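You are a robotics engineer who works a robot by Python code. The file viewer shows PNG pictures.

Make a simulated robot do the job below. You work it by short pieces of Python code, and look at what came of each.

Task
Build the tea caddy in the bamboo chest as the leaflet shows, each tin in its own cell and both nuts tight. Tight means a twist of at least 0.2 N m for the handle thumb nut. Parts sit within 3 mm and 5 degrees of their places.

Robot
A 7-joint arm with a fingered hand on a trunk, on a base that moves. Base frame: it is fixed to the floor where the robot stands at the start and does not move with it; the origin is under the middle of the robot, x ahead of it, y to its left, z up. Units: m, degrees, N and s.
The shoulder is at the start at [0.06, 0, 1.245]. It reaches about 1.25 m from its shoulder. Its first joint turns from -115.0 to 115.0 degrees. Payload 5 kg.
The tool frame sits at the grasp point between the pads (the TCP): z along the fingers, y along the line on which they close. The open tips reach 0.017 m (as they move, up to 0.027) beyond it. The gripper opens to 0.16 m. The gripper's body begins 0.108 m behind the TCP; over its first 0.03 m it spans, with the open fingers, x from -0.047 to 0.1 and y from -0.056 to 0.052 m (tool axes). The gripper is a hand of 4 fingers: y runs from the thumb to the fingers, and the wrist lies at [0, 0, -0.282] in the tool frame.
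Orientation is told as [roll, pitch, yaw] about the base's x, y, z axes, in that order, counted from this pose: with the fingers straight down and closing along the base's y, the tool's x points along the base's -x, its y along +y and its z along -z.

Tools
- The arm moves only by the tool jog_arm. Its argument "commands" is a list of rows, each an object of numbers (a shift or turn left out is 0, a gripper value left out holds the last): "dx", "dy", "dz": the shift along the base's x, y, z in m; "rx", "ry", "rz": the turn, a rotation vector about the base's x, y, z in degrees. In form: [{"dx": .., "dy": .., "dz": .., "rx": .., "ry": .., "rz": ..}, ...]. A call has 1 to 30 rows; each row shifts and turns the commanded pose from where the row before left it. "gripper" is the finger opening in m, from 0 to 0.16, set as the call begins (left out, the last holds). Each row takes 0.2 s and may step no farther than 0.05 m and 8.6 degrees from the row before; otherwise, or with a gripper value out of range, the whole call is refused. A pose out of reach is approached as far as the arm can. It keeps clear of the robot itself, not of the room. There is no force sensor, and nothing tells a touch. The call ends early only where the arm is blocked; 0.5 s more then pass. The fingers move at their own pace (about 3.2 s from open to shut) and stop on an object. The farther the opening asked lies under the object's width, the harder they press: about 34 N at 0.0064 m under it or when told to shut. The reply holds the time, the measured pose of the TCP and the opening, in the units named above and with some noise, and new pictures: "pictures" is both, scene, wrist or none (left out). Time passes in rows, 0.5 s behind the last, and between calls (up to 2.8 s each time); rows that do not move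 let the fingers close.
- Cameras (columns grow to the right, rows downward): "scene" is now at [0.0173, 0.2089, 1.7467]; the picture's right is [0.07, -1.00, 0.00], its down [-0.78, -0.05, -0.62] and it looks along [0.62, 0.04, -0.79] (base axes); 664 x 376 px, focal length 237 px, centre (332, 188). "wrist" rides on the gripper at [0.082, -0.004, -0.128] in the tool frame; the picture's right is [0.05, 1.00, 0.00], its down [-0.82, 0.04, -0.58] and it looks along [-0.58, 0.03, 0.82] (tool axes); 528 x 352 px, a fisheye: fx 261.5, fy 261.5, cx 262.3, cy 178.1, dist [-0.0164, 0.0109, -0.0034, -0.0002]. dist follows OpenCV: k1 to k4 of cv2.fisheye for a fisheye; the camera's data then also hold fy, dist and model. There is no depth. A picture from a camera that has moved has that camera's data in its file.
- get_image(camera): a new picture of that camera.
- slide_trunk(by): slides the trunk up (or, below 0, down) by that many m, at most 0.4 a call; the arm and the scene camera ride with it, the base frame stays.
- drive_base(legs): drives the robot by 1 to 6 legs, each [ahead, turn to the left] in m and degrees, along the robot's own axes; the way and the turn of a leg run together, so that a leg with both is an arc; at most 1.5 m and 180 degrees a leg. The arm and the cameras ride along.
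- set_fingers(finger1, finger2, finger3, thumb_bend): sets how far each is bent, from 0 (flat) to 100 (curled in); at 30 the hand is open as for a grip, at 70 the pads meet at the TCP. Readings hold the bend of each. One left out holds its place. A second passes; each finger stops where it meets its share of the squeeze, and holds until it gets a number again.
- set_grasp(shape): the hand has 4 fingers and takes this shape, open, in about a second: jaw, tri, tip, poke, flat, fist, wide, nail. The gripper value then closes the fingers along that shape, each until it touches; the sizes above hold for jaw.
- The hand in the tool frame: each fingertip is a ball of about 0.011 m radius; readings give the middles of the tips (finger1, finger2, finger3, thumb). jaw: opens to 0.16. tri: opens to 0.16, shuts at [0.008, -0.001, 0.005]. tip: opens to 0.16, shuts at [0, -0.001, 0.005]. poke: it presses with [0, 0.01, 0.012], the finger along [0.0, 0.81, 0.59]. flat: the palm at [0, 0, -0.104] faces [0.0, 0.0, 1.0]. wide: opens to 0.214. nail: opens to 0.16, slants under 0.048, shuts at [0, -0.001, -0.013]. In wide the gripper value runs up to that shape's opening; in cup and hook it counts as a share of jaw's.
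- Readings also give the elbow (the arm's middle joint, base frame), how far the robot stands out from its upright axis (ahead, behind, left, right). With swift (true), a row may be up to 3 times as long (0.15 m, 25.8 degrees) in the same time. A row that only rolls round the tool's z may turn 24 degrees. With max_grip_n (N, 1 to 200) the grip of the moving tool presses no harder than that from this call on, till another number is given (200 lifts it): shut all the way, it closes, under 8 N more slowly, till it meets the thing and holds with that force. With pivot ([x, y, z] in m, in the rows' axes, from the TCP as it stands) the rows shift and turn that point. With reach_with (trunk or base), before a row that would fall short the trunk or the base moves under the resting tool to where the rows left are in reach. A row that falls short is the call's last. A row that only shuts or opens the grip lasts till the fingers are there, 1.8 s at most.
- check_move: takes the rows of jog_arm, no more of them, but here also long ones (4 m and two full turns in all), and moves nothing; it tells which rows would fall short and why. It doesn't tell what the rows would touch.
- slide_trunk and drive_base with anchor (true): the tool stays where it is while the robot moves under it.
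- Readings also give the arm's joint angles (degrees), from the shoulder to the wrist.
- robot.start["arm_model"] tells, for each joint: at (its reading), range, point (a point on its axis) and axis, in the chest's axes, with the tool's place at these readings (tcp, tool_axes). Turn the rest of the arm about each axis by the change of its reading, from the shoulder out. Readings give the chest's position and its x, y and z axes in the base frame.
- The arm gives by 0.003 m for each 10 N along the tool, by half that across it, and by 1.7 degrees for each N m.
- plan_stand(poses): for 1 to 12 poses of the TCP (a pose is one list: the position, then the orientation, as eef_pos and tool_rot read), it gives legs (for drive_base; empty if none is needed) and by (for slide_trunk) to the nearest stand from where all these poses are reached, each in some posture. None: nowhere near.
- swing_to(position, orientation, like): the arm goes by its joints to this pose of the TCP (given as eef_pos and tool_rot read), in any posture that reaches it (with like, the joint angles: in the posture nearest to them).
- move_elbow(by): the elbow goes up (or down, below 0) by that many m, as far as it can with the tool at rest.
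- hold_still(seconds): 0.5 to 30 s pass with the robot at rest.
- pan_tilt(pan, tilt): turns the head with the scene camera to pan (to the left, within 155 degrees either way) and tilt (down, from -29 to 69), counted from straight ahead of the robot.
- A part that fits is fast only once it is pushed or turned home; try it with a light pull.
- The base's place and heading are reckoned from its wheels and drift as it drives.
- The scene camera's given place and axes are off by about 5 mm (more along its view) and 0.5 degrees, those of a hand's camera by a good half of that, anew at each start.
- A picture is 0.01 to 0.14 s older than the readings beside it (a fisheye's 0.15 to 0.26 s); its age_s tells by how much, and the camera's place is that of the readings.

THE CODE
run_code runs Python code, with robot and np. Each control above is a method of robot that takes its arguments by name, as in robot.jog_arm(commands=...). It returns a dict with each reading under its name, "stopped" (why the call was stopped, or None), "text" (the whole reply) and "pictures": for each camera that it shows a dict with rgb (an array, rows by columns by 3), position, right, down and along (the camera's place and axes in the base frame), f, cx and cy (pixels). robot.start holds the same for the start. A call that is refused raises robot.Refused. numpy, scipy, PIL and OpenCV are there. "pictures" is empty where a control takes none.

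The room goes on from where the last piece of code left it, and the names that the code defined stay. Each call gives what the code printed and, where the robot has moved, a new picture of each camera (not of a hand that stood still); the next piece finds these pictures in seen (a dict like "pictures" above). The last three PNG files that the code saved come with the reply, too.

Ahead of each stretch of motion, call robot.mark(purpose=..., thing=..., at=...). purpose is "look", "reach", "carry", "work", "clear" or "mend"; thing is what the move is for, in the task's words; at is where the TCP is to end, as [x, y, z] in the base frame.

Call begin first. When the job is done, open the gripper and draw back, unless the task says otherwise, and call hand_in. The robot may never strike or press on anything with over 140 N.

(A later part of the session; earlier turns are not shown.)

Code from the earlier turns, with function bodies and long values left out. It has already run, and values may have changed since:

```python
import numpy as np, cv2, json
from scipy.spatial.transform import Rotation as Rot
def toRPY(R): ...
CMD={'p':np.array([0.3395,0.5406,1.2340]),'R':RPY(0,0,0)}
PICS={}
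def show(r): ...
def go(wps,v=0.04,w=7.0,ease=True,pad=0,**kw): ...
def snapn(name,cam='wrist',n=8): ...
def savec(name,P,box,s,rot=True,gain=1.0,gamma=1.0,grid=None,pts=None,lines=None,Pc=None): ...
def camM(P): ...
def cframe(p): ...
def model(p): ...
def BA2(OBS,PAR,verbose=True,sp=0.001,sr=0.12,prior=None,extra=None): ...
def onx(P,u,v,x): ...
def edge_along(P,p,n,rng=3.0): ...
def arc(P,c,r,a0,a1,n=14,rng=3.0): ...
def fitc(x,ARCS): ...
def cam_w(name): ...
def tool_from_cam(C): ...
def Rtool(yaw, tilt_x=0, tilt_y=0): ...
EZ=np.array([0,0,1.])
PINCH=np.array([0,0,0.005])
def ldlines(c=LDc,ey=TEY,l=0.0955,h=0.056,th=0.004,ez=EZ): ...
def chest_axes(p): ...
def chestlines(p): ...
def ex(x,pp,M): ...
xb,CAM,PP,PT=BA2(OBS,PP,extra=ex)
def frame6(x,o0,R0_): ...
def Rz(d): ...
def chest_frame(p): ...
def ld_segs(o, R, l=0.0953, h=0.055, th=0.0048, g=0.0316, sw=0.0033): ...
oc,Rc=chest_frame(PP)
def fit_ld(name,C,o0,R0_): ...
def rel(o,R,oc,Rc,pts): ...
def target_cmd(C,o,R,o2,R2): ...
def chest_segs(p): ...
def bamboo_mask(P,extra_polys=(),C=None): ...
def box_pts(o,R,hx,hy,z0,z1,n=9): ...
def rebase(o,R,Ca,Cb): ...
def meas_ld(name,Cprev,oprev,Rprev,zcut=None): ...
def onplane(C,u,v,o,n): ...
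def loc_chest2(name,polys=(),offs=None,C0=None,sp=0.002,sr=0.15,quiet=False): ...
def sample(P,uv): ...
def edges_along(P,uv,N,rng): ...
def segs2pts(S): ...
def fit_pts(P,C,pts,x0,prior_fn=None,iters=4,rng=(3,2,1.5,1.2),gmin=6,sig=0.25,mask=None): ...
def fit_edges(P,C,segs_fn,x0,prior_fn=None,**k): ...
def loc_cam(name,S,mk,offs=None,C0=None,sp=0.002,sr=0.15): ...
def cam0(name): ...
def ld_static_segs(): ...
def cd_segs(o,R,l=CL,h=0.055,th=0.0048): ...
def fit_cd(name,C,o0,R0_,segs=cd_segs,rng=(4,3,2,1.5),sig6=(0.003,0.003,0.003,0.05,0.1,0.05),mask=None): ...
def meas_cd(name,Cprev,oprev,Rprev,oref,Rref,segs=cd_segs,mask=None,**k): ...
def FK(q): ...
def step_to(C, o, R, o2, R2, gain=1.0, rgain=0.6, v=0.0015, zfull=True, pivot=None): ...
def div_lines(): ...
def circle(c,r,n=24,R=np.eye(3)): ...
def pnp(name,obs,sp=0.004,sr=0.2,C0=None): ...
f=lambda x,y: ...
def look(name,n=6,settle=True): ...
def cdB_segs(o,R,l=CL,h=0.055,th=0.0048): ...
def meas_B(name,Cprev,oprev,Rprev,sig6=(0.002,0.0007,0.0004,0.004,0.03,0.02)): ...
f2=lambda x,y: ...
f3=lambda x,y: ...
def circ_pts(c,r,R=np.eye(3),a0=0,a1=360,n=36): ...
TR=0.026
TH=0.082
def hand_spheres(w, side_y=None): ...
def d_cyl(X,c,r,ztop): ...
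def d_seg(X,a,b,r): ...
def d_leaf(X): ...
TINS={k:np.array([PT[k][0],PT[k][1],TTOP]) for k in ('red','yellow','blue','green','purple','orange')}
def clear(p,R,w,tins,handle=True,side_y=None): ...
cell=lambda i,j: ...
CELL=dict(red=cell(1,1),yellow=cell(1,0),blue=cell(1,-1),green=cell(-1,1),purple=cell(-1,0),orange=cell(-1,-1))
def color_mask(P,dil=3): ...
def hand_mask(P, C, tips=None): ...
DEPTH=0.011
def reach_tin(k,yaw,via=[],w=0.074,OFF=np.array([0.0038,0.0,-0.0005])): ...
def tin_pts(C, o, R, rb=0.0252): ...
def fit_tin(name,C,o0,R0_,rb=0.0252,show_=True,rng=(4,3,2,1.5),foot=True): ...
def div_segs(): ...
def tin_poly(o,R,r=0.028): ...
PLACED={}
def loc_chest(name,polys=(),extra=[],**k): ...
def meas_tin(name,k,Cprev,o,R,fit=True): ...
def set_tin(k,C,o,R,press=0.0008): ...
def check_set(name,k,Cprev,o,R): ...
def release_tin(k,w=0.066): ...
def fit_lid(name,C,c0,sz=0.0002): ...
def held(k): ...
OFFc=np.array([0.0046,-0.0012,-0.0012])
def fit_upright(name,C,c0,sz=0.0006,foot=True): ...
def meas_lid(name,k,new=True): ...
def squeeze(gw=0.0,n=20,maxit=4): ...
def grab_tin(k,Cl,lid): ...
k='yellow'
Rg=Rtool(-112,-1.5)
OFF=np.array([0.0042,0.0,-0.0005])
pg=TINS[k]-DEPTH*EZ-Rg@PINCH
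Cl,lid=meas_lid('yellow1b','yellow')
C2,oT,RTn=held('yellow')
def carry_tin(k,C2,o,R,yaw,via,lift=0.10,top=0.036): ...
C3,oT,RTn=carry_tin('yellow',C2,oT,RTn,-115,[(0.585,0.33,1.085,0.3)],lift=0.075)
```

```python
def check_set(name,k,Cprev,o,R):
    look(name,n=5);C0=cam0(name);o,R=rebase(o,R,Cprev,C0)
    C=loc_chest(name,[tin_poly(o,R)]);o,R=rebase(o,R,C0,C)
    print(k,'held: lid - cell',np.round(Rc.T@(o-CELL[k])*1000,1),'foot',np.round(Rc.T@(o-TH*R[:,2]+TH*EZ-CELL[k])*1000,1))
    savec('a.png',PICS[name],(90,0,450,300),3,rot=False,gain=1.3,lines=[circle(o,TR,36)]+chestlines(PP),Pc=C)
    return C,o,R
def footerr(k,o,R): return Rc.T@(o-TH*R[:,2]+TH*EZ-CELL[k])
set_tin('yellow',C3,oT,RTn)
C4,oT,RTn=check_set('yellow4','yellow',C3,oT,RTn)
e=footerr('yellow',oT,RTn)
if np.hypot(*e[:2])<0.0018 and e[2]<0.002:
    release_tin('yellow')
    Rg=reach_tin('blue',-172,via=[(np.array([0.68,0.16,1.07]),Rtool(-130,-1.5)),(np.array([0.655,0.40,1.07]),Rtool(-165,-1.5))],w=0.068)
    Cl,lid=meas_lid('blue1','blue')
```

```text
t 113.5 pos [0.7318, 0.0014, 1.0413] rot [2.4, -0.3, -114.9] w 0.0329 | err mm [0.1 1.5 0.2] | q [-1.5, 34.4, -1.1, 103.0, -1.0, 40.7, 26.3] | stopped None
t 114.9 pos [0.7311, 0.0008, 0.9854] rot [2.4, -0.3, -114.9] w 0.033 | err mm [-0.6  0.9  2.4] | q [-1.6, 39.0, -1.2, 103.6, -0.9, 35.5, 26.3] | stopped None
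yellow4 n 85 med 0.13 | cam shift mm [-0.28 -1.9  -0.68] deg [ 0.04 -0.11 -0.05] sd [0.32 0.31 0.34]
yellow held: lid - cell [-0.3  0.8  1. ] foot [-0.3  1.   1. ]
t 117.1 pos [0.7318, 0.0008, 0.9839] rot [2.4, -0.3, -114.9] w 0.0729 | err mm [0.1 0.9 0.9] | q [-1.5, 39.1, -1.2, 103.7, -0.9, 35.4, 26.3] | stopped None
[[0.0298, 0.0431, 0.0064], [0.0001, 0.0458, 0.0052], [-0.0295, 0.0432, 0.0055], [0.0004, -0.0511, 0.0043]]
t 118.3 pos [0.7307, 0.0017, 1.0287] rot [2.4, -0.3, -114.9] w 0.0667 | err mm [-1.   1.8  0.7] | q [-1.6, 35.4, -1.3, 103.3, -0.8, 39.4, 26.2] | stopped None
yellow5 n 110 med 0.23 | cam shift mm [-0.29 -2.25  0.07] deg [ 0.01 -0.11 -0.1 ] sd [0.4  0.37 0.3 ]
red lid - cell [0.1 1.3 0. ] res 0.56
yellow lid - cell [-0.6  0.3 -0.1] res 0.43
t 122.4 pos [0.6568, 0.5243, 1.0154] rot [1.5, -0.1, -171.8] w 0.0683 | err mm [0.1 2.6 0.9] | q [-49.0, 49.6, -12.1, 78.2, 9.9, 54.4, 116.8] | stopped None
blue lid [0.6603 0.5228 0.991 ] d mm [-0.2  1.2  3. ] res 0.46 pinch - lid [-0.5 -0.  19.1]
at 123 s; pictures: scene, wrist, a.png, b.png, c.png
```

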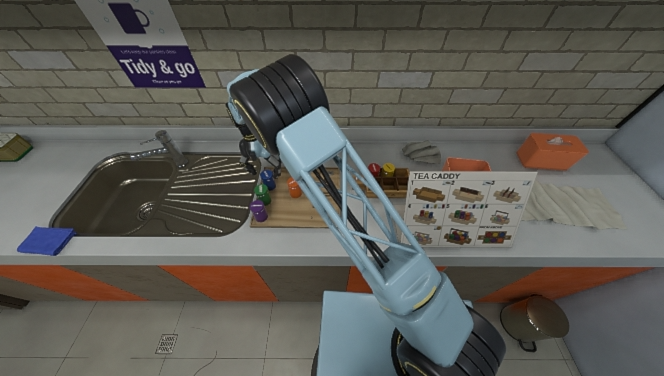

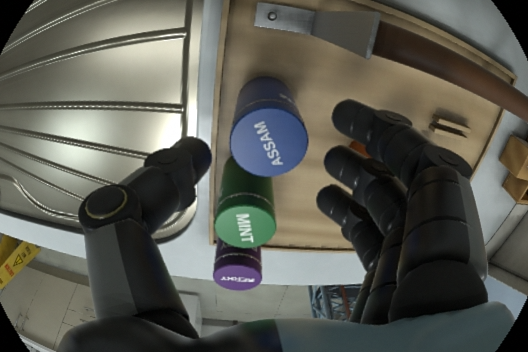

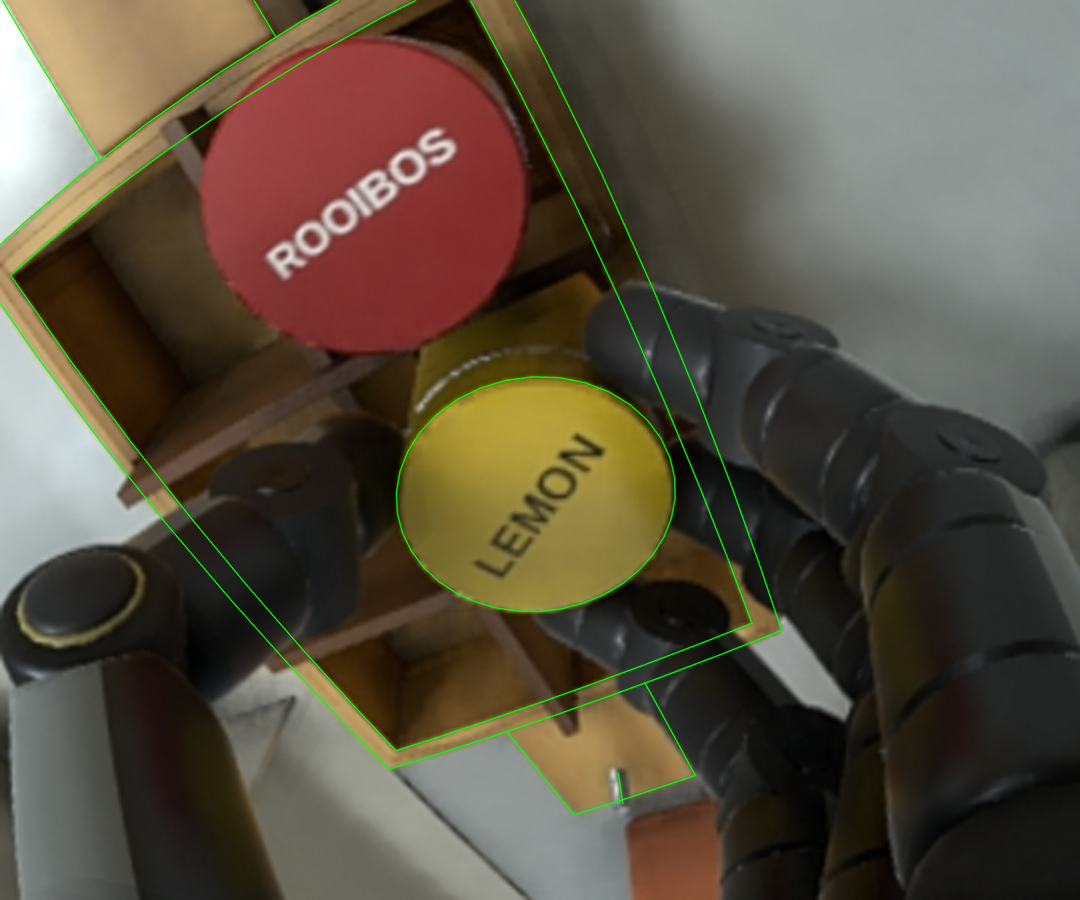

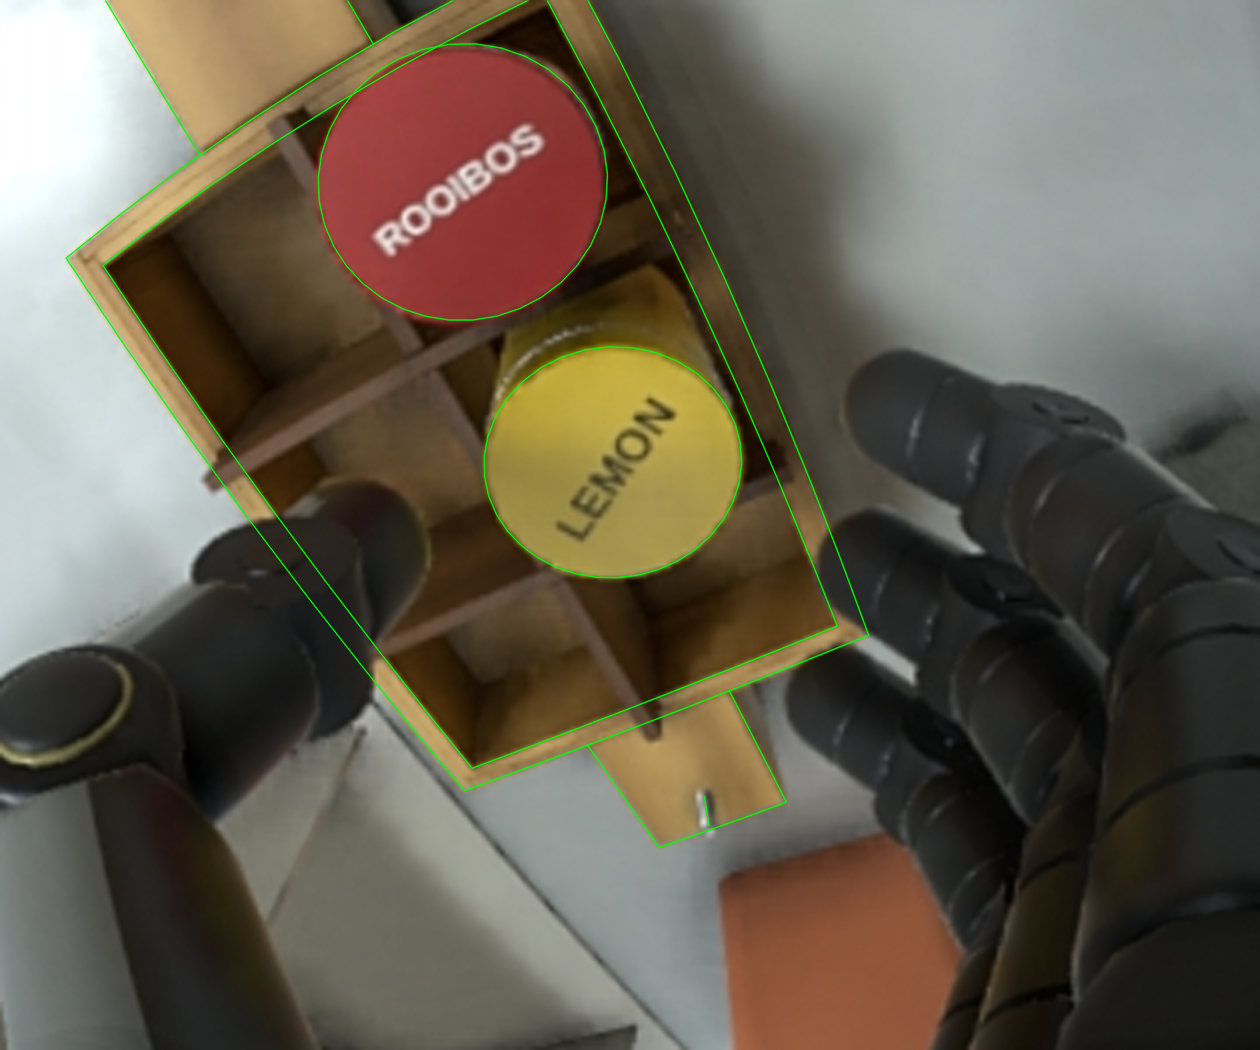

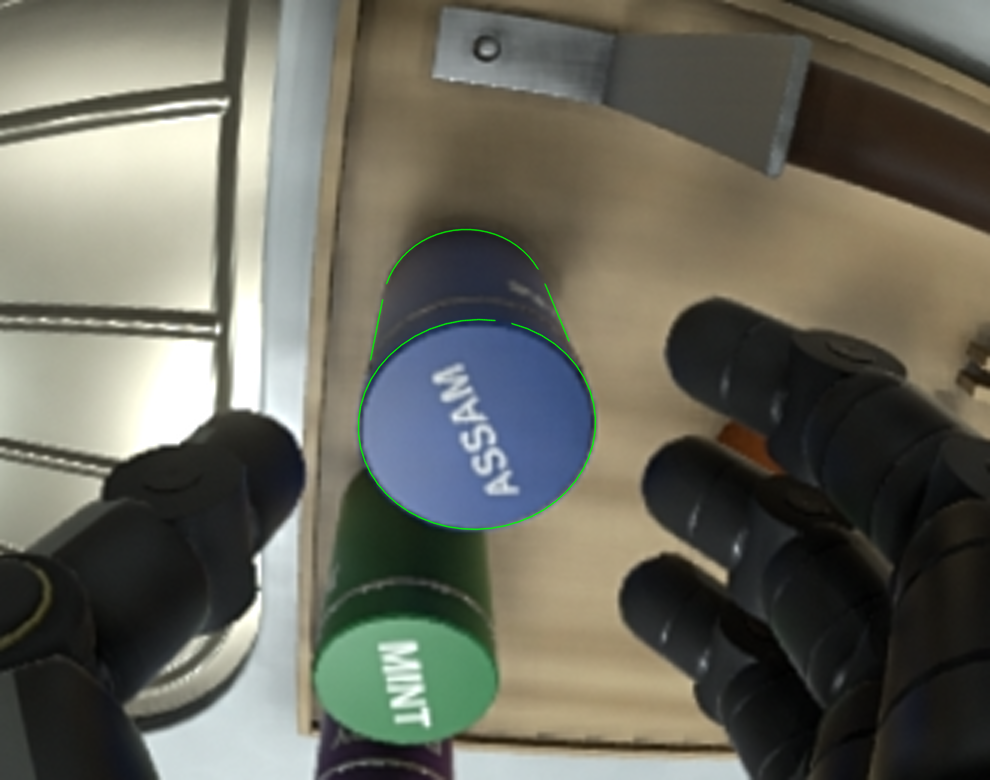

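```python
def squeeze(gw=0.0,n=20,maxit=4):
    r=robot.jog_arm(commands=[dict(dx=0.0)],gripper=gw,max_grip_n=n)
    for i in range(maxit):
        r0=r;r=robot.hold_still(seconds=0.5)
        if abs(r['width']-r0['width'])<0.0012: break
    show(r);print(r['fingertips']);return r
r=grab_tin('blue',Cl,lid)
C2,oT,RTn=held('blue')
if r['width']<0.038 and r['fingertips'][1][1]>0.03:
    C3,oT,RTn=carry_tin('blue',C2,oT,RTn,-115,[(0.672,0.28,1.087,0.45)],lift=0.10,top=0.04)
```

```text
t 124.0 pos [0.6558, 0.5234, 0.9853] rot [1.5, -0.2, -172.1] w 0.0683 | err mm [-1.4  1.6  0.9] | q [-48.9, 51.5, -12.0, 78.5, 10.4, 51.9, 116.9] | stopped None
t 127.5 pos [0.6557, 0.5234, 0.9851] rot [1.5, -0.2, -172.1] w 0.0347 | err mm [-1.5  1.6  0.7] | q [-48.9, 51.5, -12.0, 78.6, 10.4, 51.9, 117.0] | stopped None
[[0.0296, 0.016, 0.0063], [0.0003, 0.0339, 0.0071], [-0.0298, 0.015, 0.006], [0.0, -0.0365, 0.0047]]
tin fit d [-1.7 -0.  -0.9] n 57 med 0.13 rb 0.0262 axis tilt deg [-0.34 -0.87] sd [0.09 0.09]
lid in tool [-0.0017  0.0001 -0.0051]
t 128.8 pos [0.6564, 0.5224, 1.0151] rot [1.5, -0.2, -172.1] w 0.0343 | err mm [-0.8  0.6  0.7] | q [-49.1, 49.5, -12.3, 78.3, 10.1, 54.2, 117.0] | stopped None
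t 133.6 pos [0.7329, -0.0598, 1.0475] rot [1.4, 0.0, -114.9] w 0.0347 | err mm [-2.1  1.5  0.4] | q [2.4, 34.6, -3.3, 101.5, 2.0, 42.7, 18.5] | stopped None
[[0.0296, 0.016, 0.0063], [-0.0001, 0.0334, 0.0061], [-0.0298, 0.015, 0.006], [0.0001, -0.0349, 0.0037]]
blue3 n 48 med 0.09 | cam shift mm [ 0.19 -2.18 -0.22] deg [-0.06 -0.01  0.05] sd [0.59 0.66 0.43]
tin fit d [0.8 1.9 1.6] n 53 med 0.13 rb 0.0258 axis tilt deg [0.76 0.03] sd [0.12 0.09]
lid - cell [-0.7  2.  65.3] foot - cell [-1.7  2.  65.3]
at 134 s; pictures: scene, wrist, a.png
```

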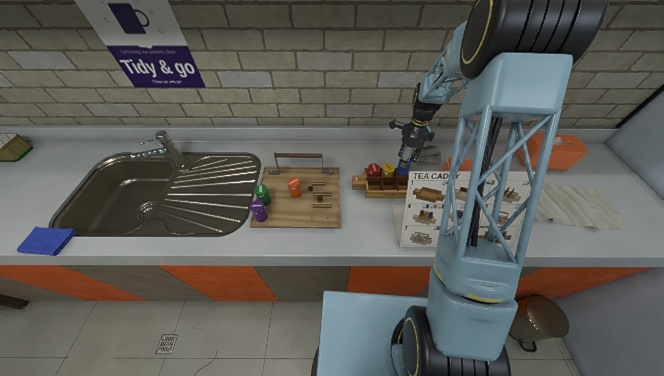

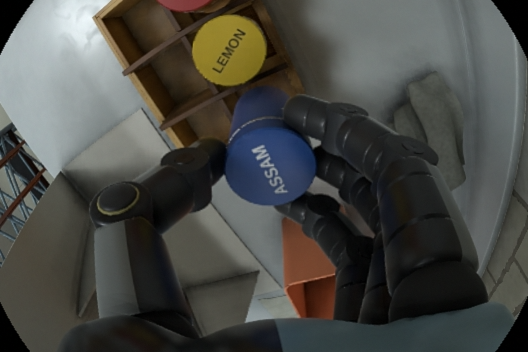

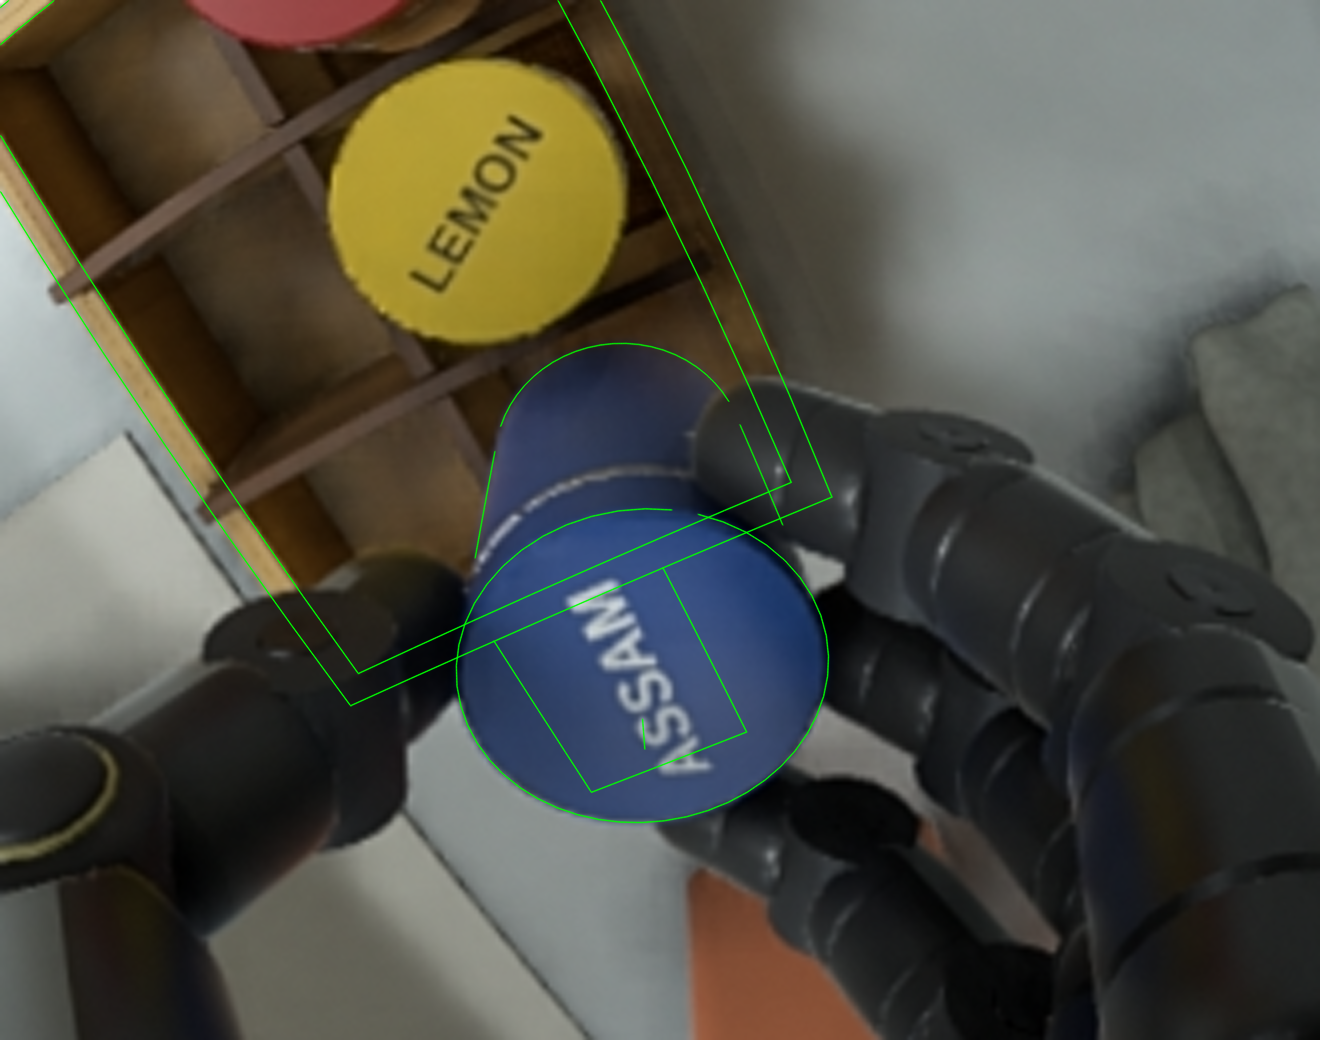

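```python
ray_=oT-C3['position'];ray_/=np.linalg.norm(ray_);oT=oT+0.0007*ray_
set_tin('blue',C3,oT,RTn)
C4,oT,RTn=check_set('blue4','blue',C3,oT,RTn)
e=footerr('blue',oT,RTn)
if np.hypot(*e[:2])<0.0018 and e[2]<0.002:
    release_tin('blue')
    Rg=reach_tin('green',-172,via=[(np.array([0.66,0.14,1.055]),Rtool(-135,-1.5))],w=0.068,OFF=np.array([0.0035,0.001,-0.002]))
    Cl,lid=meas_lid('green1','green')
```

```text
t 134.8 pos [0.7349, -0.0616, 1.0426] rot [2.1, 0.3, -115.0] w 0.0347 | err mm [-1.1  1.2  0.5] | q [2.6, 34.8, -3.2, 102.0, 2.1, 41.2, 18.2] | stopped None
t 136.4 pos [0.7362, -0.0625, 0.9838] rot [2.0, 0.3, -115.1] w 0.0348 | err mm [0.2 0.3 2.2] | q [3.7, 39.5, -1.9, 102.6, 1.3, 35.9, 18.9] | stopped None
blue4 n 56 med 0.11 | cam shift mm [ 0.64 -1.89 -0.61] deg [ 0.01 -0.06 -0.12] sd [0.42 0.48 0.27]
blue held: lid - cell [ 0.7 -0.8  0.6] foot [ 0.8 -0.8  0.6]
t 138.6 pos [0.7352, -0.0631, 0.9825] rot [2.2, 0.3, -114.9] w 0.0702 | err mm [-0.8 -0.3  0.9] | q [3.7, 39.6, -1.9, 102.6, 1.2, 35.8, 18.7] | stopped None
[[0.0302, 0.0443, 0.0064], [-0.0003, 0.0461, 0.0062], [-0.0295, 0.0443, 0.0061], [-0.0001, -0.049, 0.0038]]
t 139.9 pos [0.7346, -0.0627, 1.0284] rot [2.2, 0.4, -115.0] w 0.067 | err mm [-1.4  0.1  1.8] | q [3.5, 35.9, -2.1, 102.2, 1.2, 39.9, 18.9] | stopped None
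blue5 n 70 med 0.12 | cam shift mm [ 1.08 -0.89 -0.69] deg [-0.06 -0.   -0.07] sd [0.51 0.52 0.28]
red lid - cell [-0.   2.7 -0. ] res 0.2
yellow lid - cell [-0.4  1.4 -0.3] res 0.38
blue lid - cell [ 0.2 -1.6 -0.3] res 0.53
t 144.2 pos [0.5757, 0.5269, 1.0161] rot [1.7, -0.2, -171.8] w 0.0678 | err mm [-1.4  2.7  0.1] | q [-56.2, 44.2, -15.0, 89.3, 12.2, 49.3, 118.9] | stopped None
green lid [0.58   0.5256 0.9896] d mm [-0.6  0.5  1.6] res 0.52 pinch - lid [-0.9 -0.7 20.9]
at 145 s; pictures: scene, wrist, a.png, b.png, c.png
```

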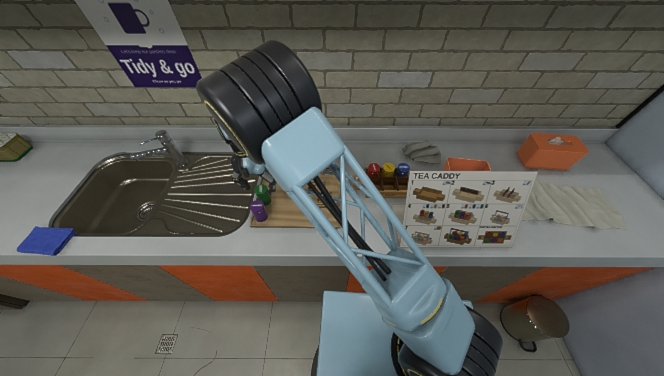

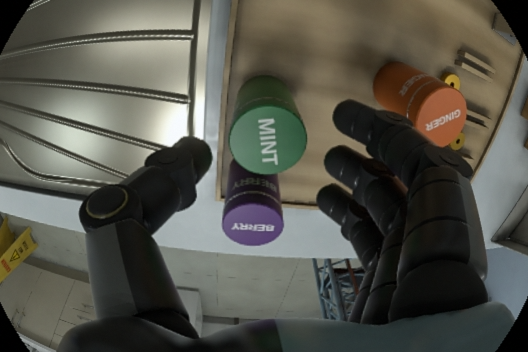

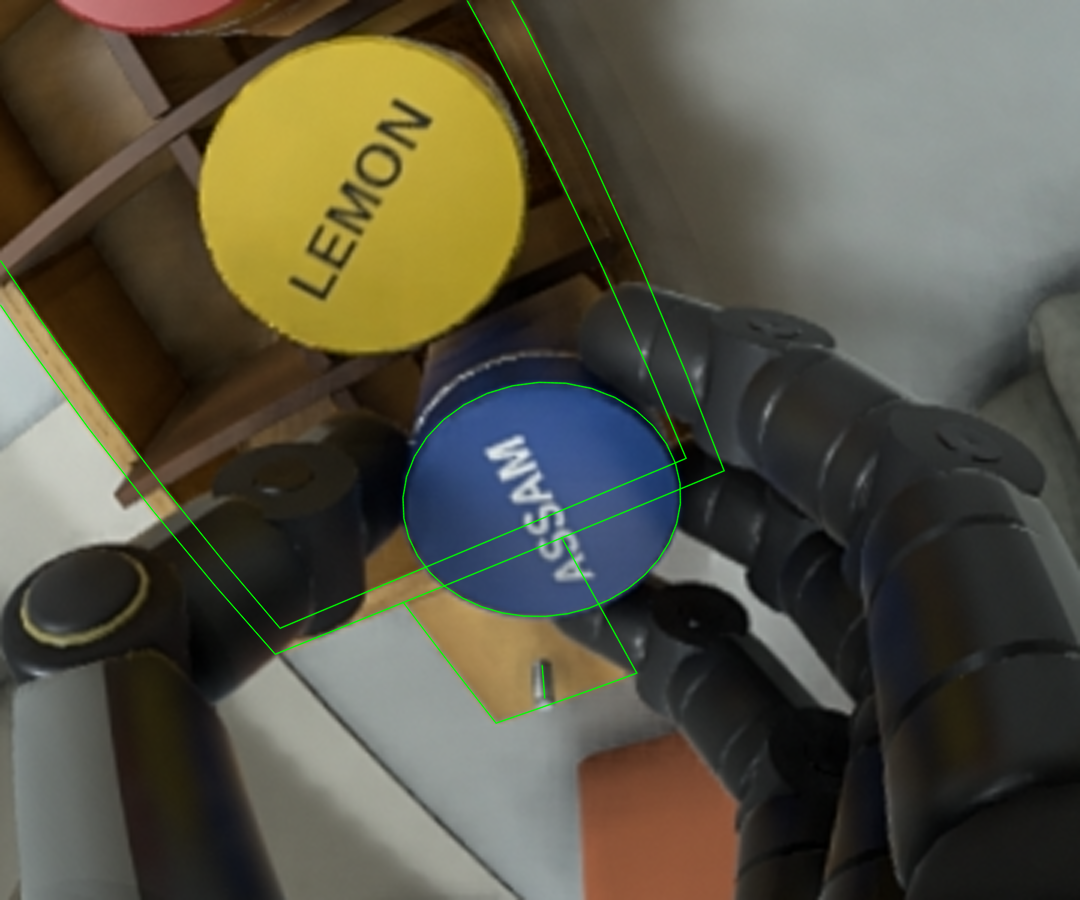

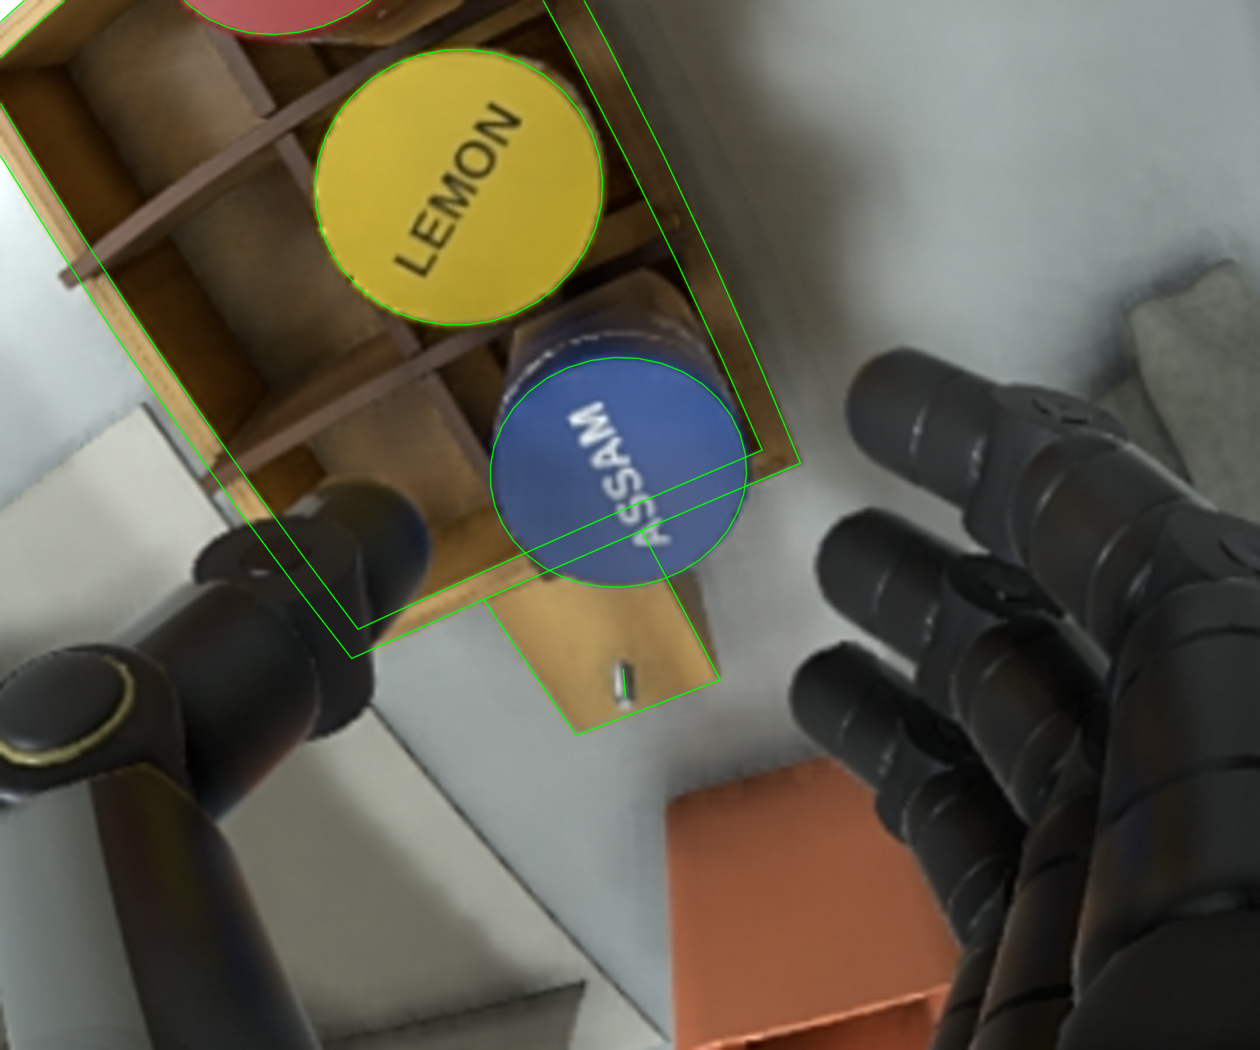

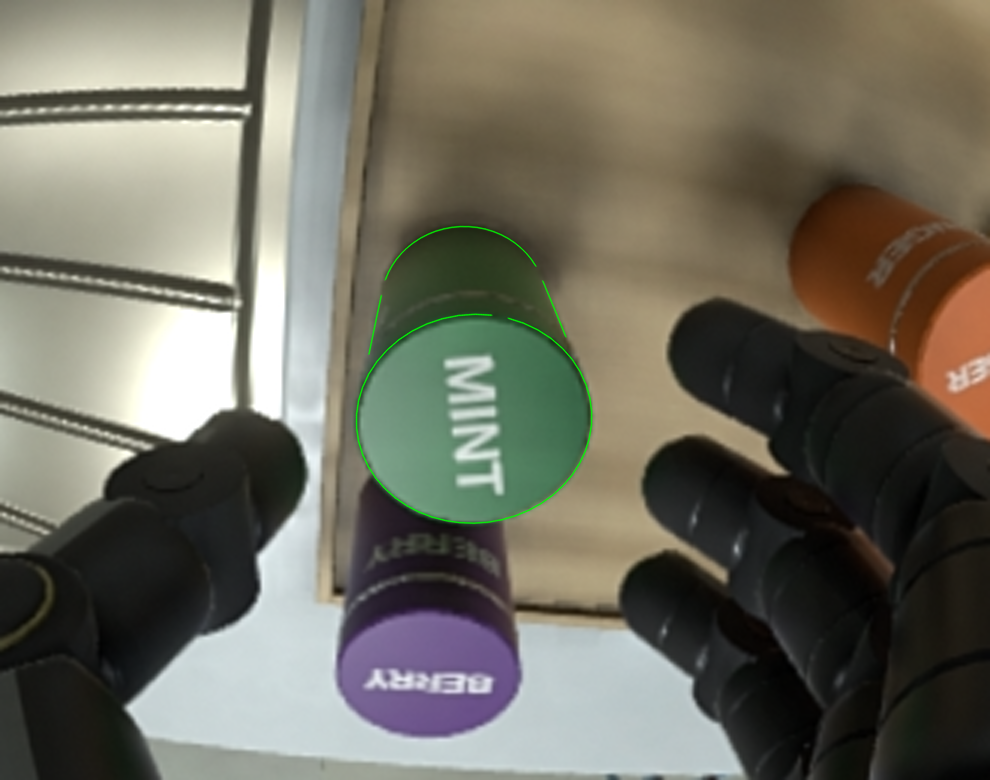

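```python
for k_ in CELL: CELL[k_][2]=0.989
for k_ in PLACED: PLACED[k_][2]=0.9895
r=grab_tin('green',Cl,lid)
C2,oT,RTn=held('green')
if r['width']<0.038 and r['fingertips'][1][1]>0.03:
    C3,oT,RTn=carry_tin('green',C2,oT,RTn,-207,[(0.625,0.28,1.087,0.55)],lift=0.10,top=0.03)
```

```text
t 145.7 pos [0.5763, 0.5269, 0.9859] rot [1.6, -0.1, -171.8] w 0.0678 | err mm [-1.7  2.   1.8] | q [-55.7, 46.5, -14.5, 89.5, 12.8, 46.8, 118.4] | stopped None
t 148.2 pos [0.5764, 0.5268, 0.9864] rot [1.6, -0.1, -171.8] w 0.0342 | err mm [-1.6  1.9  2.3] | q [-55.8, 46.4, -14.5, 89.5, 12.8, 46.7, 118.4] | stopped None
[[0.0293, 0.015, 0.0074], [-0.0003, 0.0362, 0.0055], [-0.0303, 0.012, 0.0066], [0.0001, -0.0386, 0.0056]]
tin fit d [-2.2  1.9 -2.1] n 62 med 0.14 rb 0.026 axis tilt deg [-1.25  0.11] sd [0.09 0.09]
lid in tool [-0.002  -0.0019 -0.004 ]
t 149.5 pos [0.577, 0.5248, 1.0162] rot [1.6, -0.1, -171.8] w 0.0336 | err mm [-1.  -0.1  2.1] | q [-56.1, 44.3, -15.1, 89.3, 12.3, 49.1, 118.6] | stopped None
t 153.6 pos [0.6621, 0.0577, 1.0491] rot [1.4, 0.0, 153.1] w 0.0334 | err mm [-2.3  1.1 -0.2] | q [-27.5, 31.9, -27.1, 111.1, 19.1, 42.3, 106.5] | stopped None
[[0.0303, 0.0131, 0.0066], [-0.0001, 0.0326, 0.0054], [-0.03, 0.0109, 0.0061], [0.0002, -0.0373, 0.0042]]
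green3 n 69 med 0.13 | cam shift mm [ 1.22 -2.14 -2.27] deg [ 0.04 -0.04  0.01] sd [0.54 0.53 0.21]
tin fit d [-0.1 -0.3  0.3] n 53 med 0.15 rb 0.0263 axis tilt deg [-1.52 -0.45] sd [0.1  0.11]
lid - cell [-2.7 -1.3 63.3] foot - cell [-0.5 -0.8 63.3]
at 154 s; pictures: scene, wrist, a.png
```

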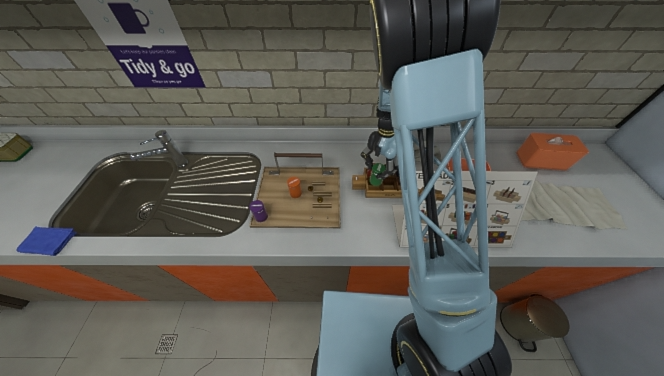

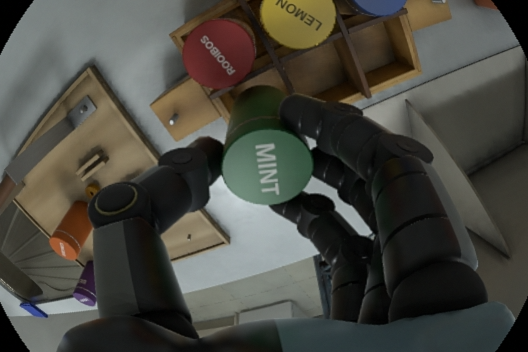

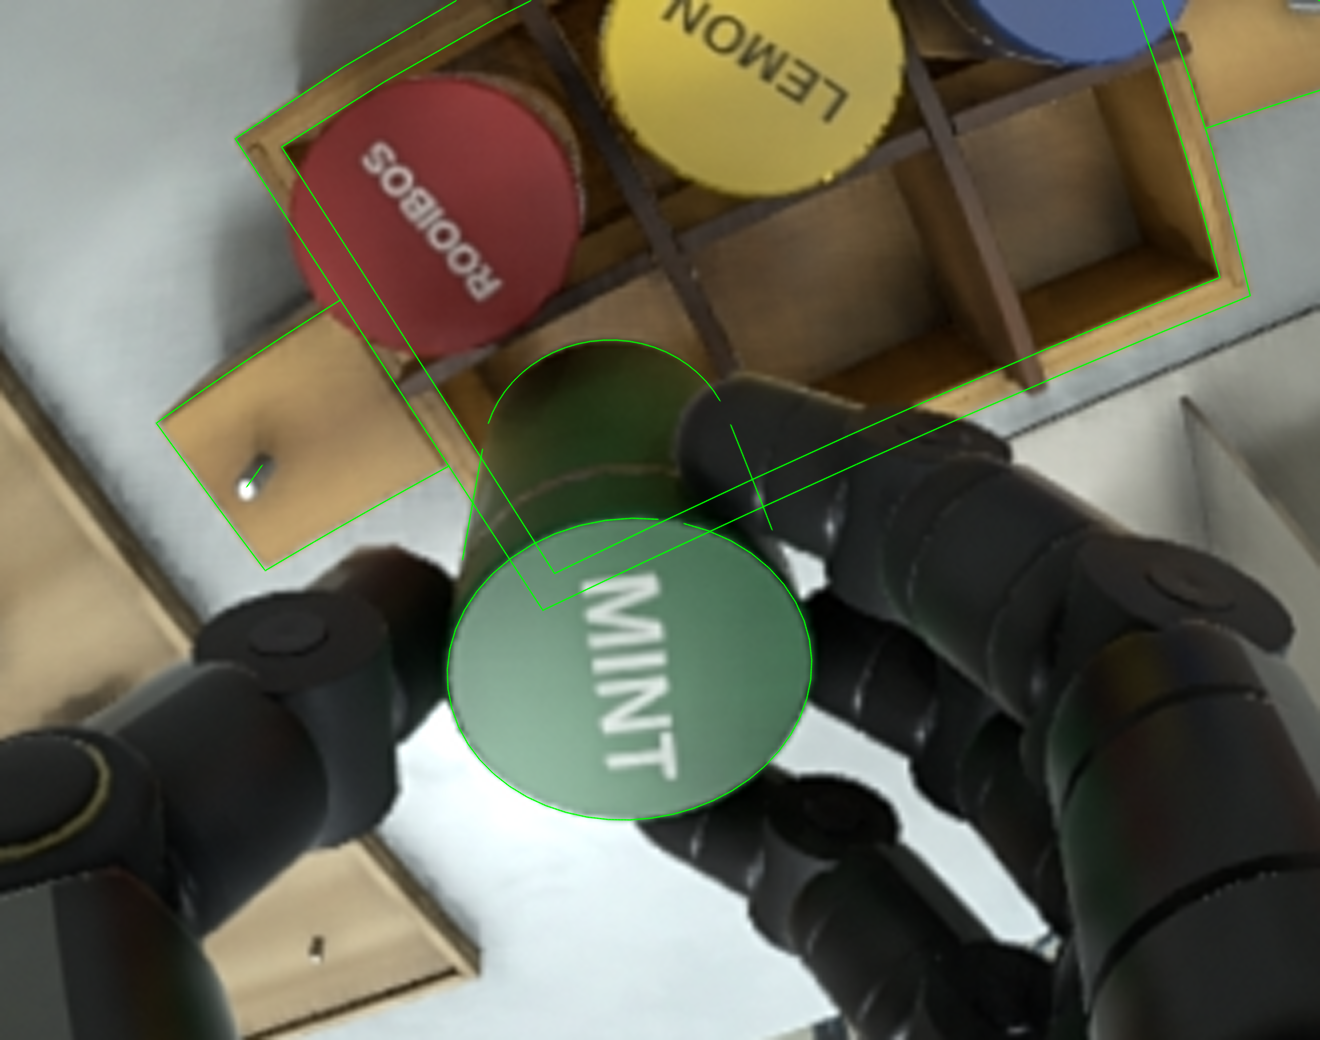

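```python
def fit_tin(name,C,o0,R0_,rb=0.026,show_=True,rng=(4,3,2,1.5),zt=-0.0060):
    def un(x): return o0+x[:3],Rot.from_rotvec([x[3],x[4],0]).as_matrix()@R0_
    def pts(x):
        o,R=un(x);X,D=tin_pts(C,o,R,rb=0.026+x[5]);X[:48]=o+(X[:48]-o)*(1+x[6]/TR);return X,D
    mk=hand_mask(PICS[name],C);pt,Rt=tool_from_cam(C)
    x,sd,r=fit_pts(PICS[name],C,pts,np.zeros(7),lambda x:np.r_[x[:2]/0.003,((Rt.T@(o0+x[:3]-pt))[2]-zt)/0.0003,x[3:5]/0.06,x[5]/0.0002,x[6]/0.0006],rng=rng,mask=mk,gmin=5)
    o,R=un(x);print('tin fit d',np.round(x[:3]*1000,1),'n',np.isfinite(r).sum(),'med',np.nanmedian(np.abs(r)).round(2),'dr',np.round(x[5:]*1000,2),'axis tilt deg',np.round(np.degrees(R[:2,2]),2))
    if show_:
        X,D=pts(x);savec('a.png',PICS[name],(110,0,440,260),3.5,rot=False,gain=1.3,lines=[X[:48],X[48:72],X[72:82],X[82:]]+(chestlines(PP) if o[1]<0.15 else []),Pc=C)
    return o,R
oT,RTn=fit_tin('green3',C3,oT,RTn,rng=(2,1.5,1.2));print(footerr('green',oT,RTn)*1000)
set_tin('green',C3,oT,RTn,press=0.0012)
C4,oT,RTn=check_set('green4','green',C3,oT,RTn)
e=footerr('green',oT,RTn)
if np.hypot(*e[:2])<0.0018 and e[2]<0.002:
    release_tin('green',w=0.064)
    Rg=reach_tin('purple',-215,via=[(np.array([0.58,0.27,1.045]),Rtool(-211,-1.5))],w=0.068,OFF=np.array([0.003,0.001,-0.002]))
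    Cl,lid=meas_lid('purple1','purple')
```

```text
tin fit d [ 1.1 -0.3  1.7] n 53 med 0.16 dr [ 0.05 -0.42] axis tilt deg [-1.23 -0.49]
[ 0.1007 -1.0713 64.9563]
t 154.9 pos [0.6641, 0.0588, 1.0458] rot [2.3, -0.8, 153.0] w 0.0334 | err mm [-1.6  0.5  1.5] | q [-27.6, 33.0, -27.2, 110.0, 18.8, 43.5, 107.0] | stopped None
t 156.6 pos [0.6639, 0.0591, 0.9855] rot [2.3, -0.8, 153.0] w 0.0334 | err mm [-1.8  0.8  2.4] | q [-25.4, 38.0, -24.5, 110.8, 21.9, 37.9, 104.7] | stopped None
green4 n 34 med 0.16 | cam shift mm [-2.28 -2.9  -0.78] deg [ 0.06  0.07 -0.08] sd [0.46 0.44 0.19]
green held: lid - cell [-4.  -0.7  0.1] foot [-3.9 -0.7  0.1]
at 157 s; pictures: scene, wrist, a.png
```

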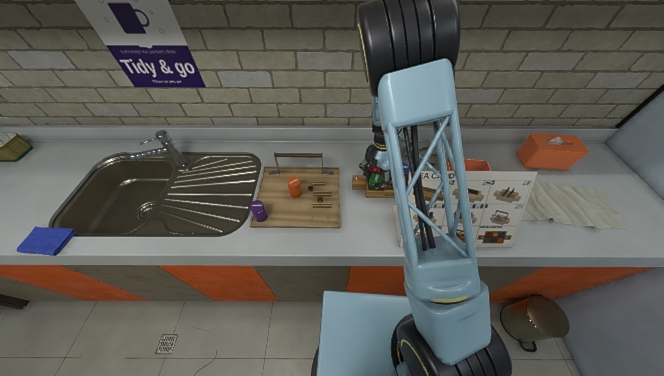

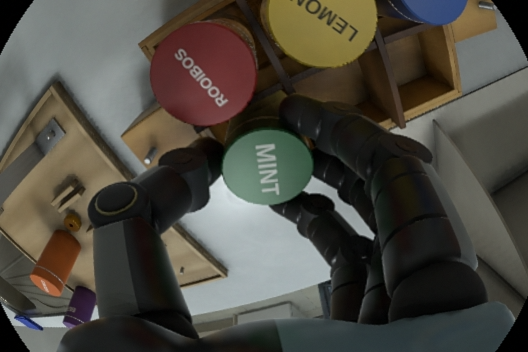

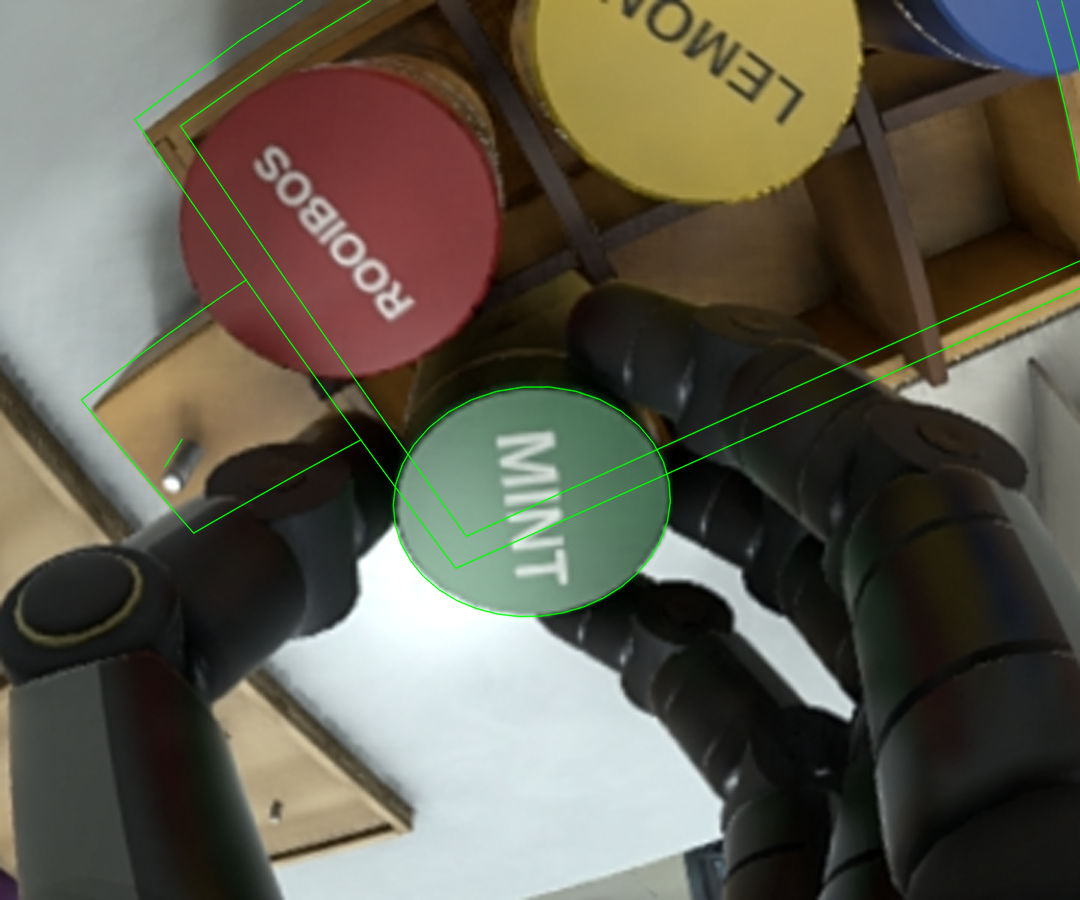

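```python
CH_SHIFT=np.array([0.0007,-0.002,-0.0009])
def loc_cam(name,S,mk,offs=None,C0=None,sp=0.0012,sr=0.12):
    P=PICS[name];X0,D0=segs2pts(S);cp=np.array(C0['position'])
    def pf(x):
        Rr=Rot.from_rotvec(x[3:6]).as_matrix();return cp+(X0-cp-x[:3])@Rr,D0@Rr
    best=None
    for off in (offs or [(a,b) for a in (0,-1.3,1.3) for b in (0,-1.3,1.3)]):
        x,sd,r=fit_pts(P,C0,pf,np.array([off[0]/1e3,off[1]/1e3,0,0,0,0]),lambda x:np.r_[x[:3]/sp,x[3:]/np.radians(sr)],rng=(2.2,1.8,1.5),iters=3,mask=mk,sig=0.35)
        sc=-np.nansum(np.maximum(0.6-np.abs(r),0))+0.5*(np.sum((x[:3]/sp)**2)+np.sum((x[3:]/np.radians(sr))**2))*0.3
        if best is None or sc<best[0]: best=(sc,x,sd,r)
    sc,x,sd,r=best
    Rr=Rot.from_rotvec(x[3:6]).as_matrix();C=dict(C0);C['position']=cp+x[:3];C['right'],C['down'],C['along']=(Rr@camM(C0)).T
    print(name,'n',np.isfinite(r).sum(),'med',np.nanmedian(np.abs(r)).round(2),'| cam shift mm',np.round(x[:3]*1000,2),'deg',np.round(np.degrees(x[3:]),2),'sd',np.round(sd[:3]*1000,2))
    CAM[name]=C;return C
def loc_chest(name,polys=(),extra=[],**k):
    Cg=cam0(name);C0=dict(Cg);C0['position']=Cg['position']+CH_SHIFT;P=PICS[name]
    polys=[X+CH_SHIFT for X in polys]+[tin_poly(c,np.eye(3),0.027) for c in PLACED.values()]
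    m1=bamboo_mask(P,polys,C0);m2=hand_mask(P,C0)
    return loc_cam(name,chest_segs(PP)+extra,lambda uv:m1(uv)&m2(uv),C0=C0,**k)
o,R=rebase(oT,RTn,C4,cam0('green4'))
C4n=loc_chest('green4',[tin_poly(o,R)]);oT,RTn=rebase(oT,RTn,C4,C4n);C4=C4n
print(footerr('green',oT,RTn)*1000)
for q in PLACED: c,sc=fit_lid('green4',C4,PLACED[q]);print(q,np.round(Rc.T@(c-CELL[q])*1000,1),sc)
savec('a.png',PICS['green4'],(90,0,500,260),3,rot=False,gain=1.3,lines=[circle(oT,TR,36)]+chestlines(PP),Pc=C4)
```

```text
green4 n 56 med 0.22 | cam shift mm [ 0.51 -0.84  0.04] deg [ 0.1  -0.05 -0.05] sd [0.32 0.35 0.16]
[-0.0033 -0.7651 -0.1301]
red [-0.2  1.4 -0.6] 0.4442684282130282
yellow [-0.2  0.1 -0.5] 0.5870632256156336
blue [ 0.9 -0.6  0.4] 0.19285756007039648
at 157 s; pictures: a.png
```

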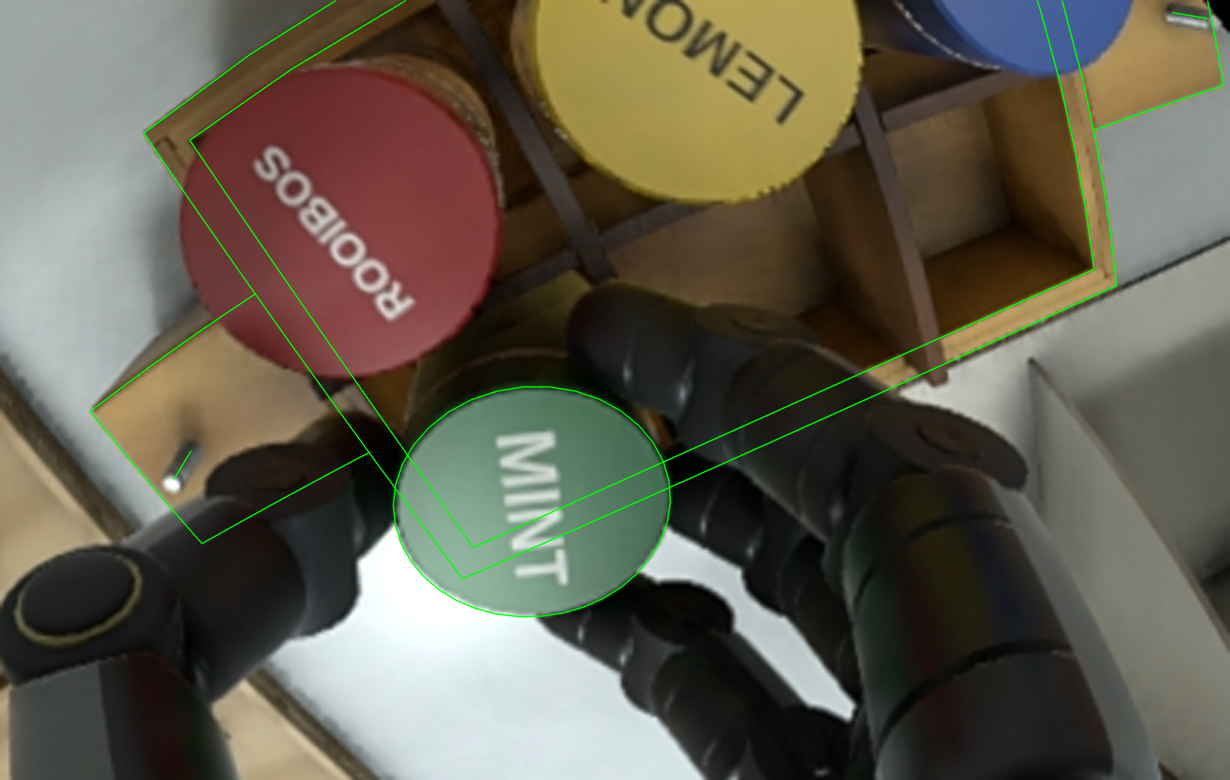

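```python
release_tin('green',w=0.060)
Rg=reach_tin('purple',-215,via=[(np.array([0.58,0.27,1.045]),Rtool(-211,-1.5))],w=0.068,OFF=np.array([0.003,0.001,-0.002]))
Cl,lid=meas_lid('purple1','purple')
```

```text
t 158.8 pos [0.6642, 0.0597, 0.9843] rot [2.3, -0.8, 153.0] w 0.0658 | err mm [-1.5  1.4  1.2] | q [-25.4, 38.1, -24.4, 110.8, 21.9, 37.8, 104.6] | stopped None
[[0.0303, 0.039, 0.0055], [0.0001, 0.0445, 0.0057], [-0.0303, 0.0395, 0.0061], [-0.0003, -0.0464, 0.0038]]
t 159.8 pos [0.6635, 0.0609, 1.0285] rot [2.3, -0.8, 153.0] w 0.0608 | err mm [-2.2  2.6  0.4] | q [-27.2, 34.3, -26.6, 110.4, 19.8, 41.8, 106.3] | stopped None
green5 n 68 med 0.13 | cam shift mm [-0.72 -1.44  0.42] deg [ 0.  -0.  -0.1] sd [0.4  0.38 0.18]
red lid - cell [-1.   2.1 -0.7] res 0.59
yellow lid - cell [-0.2  0.9  0.2] res 0.29
blue lid - cell [ 1.4 -1.8  0.5] res 0.27
green lid - cell [-0.9 -0.7 -1.1] res 0.6
t 163.7 pos [0.5013, 0.5225, 1.0173] rot [1.3, 0.2, 145.2] w 0.0673 | err mm [0.6 1.4 1.3] | q [-68.1, 41.3, -25.1, 98.6, 22.2, 46.6, 157.5] | stopped None
purple lid [0.5017 0.5234 0.9902] d mm [-1.9  1.4  2.2] res 0.37 pinch - lid [ 1.6 -0.9 22.1]
at 164 s; pictures: scene, wrist, b.png, c.png
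```

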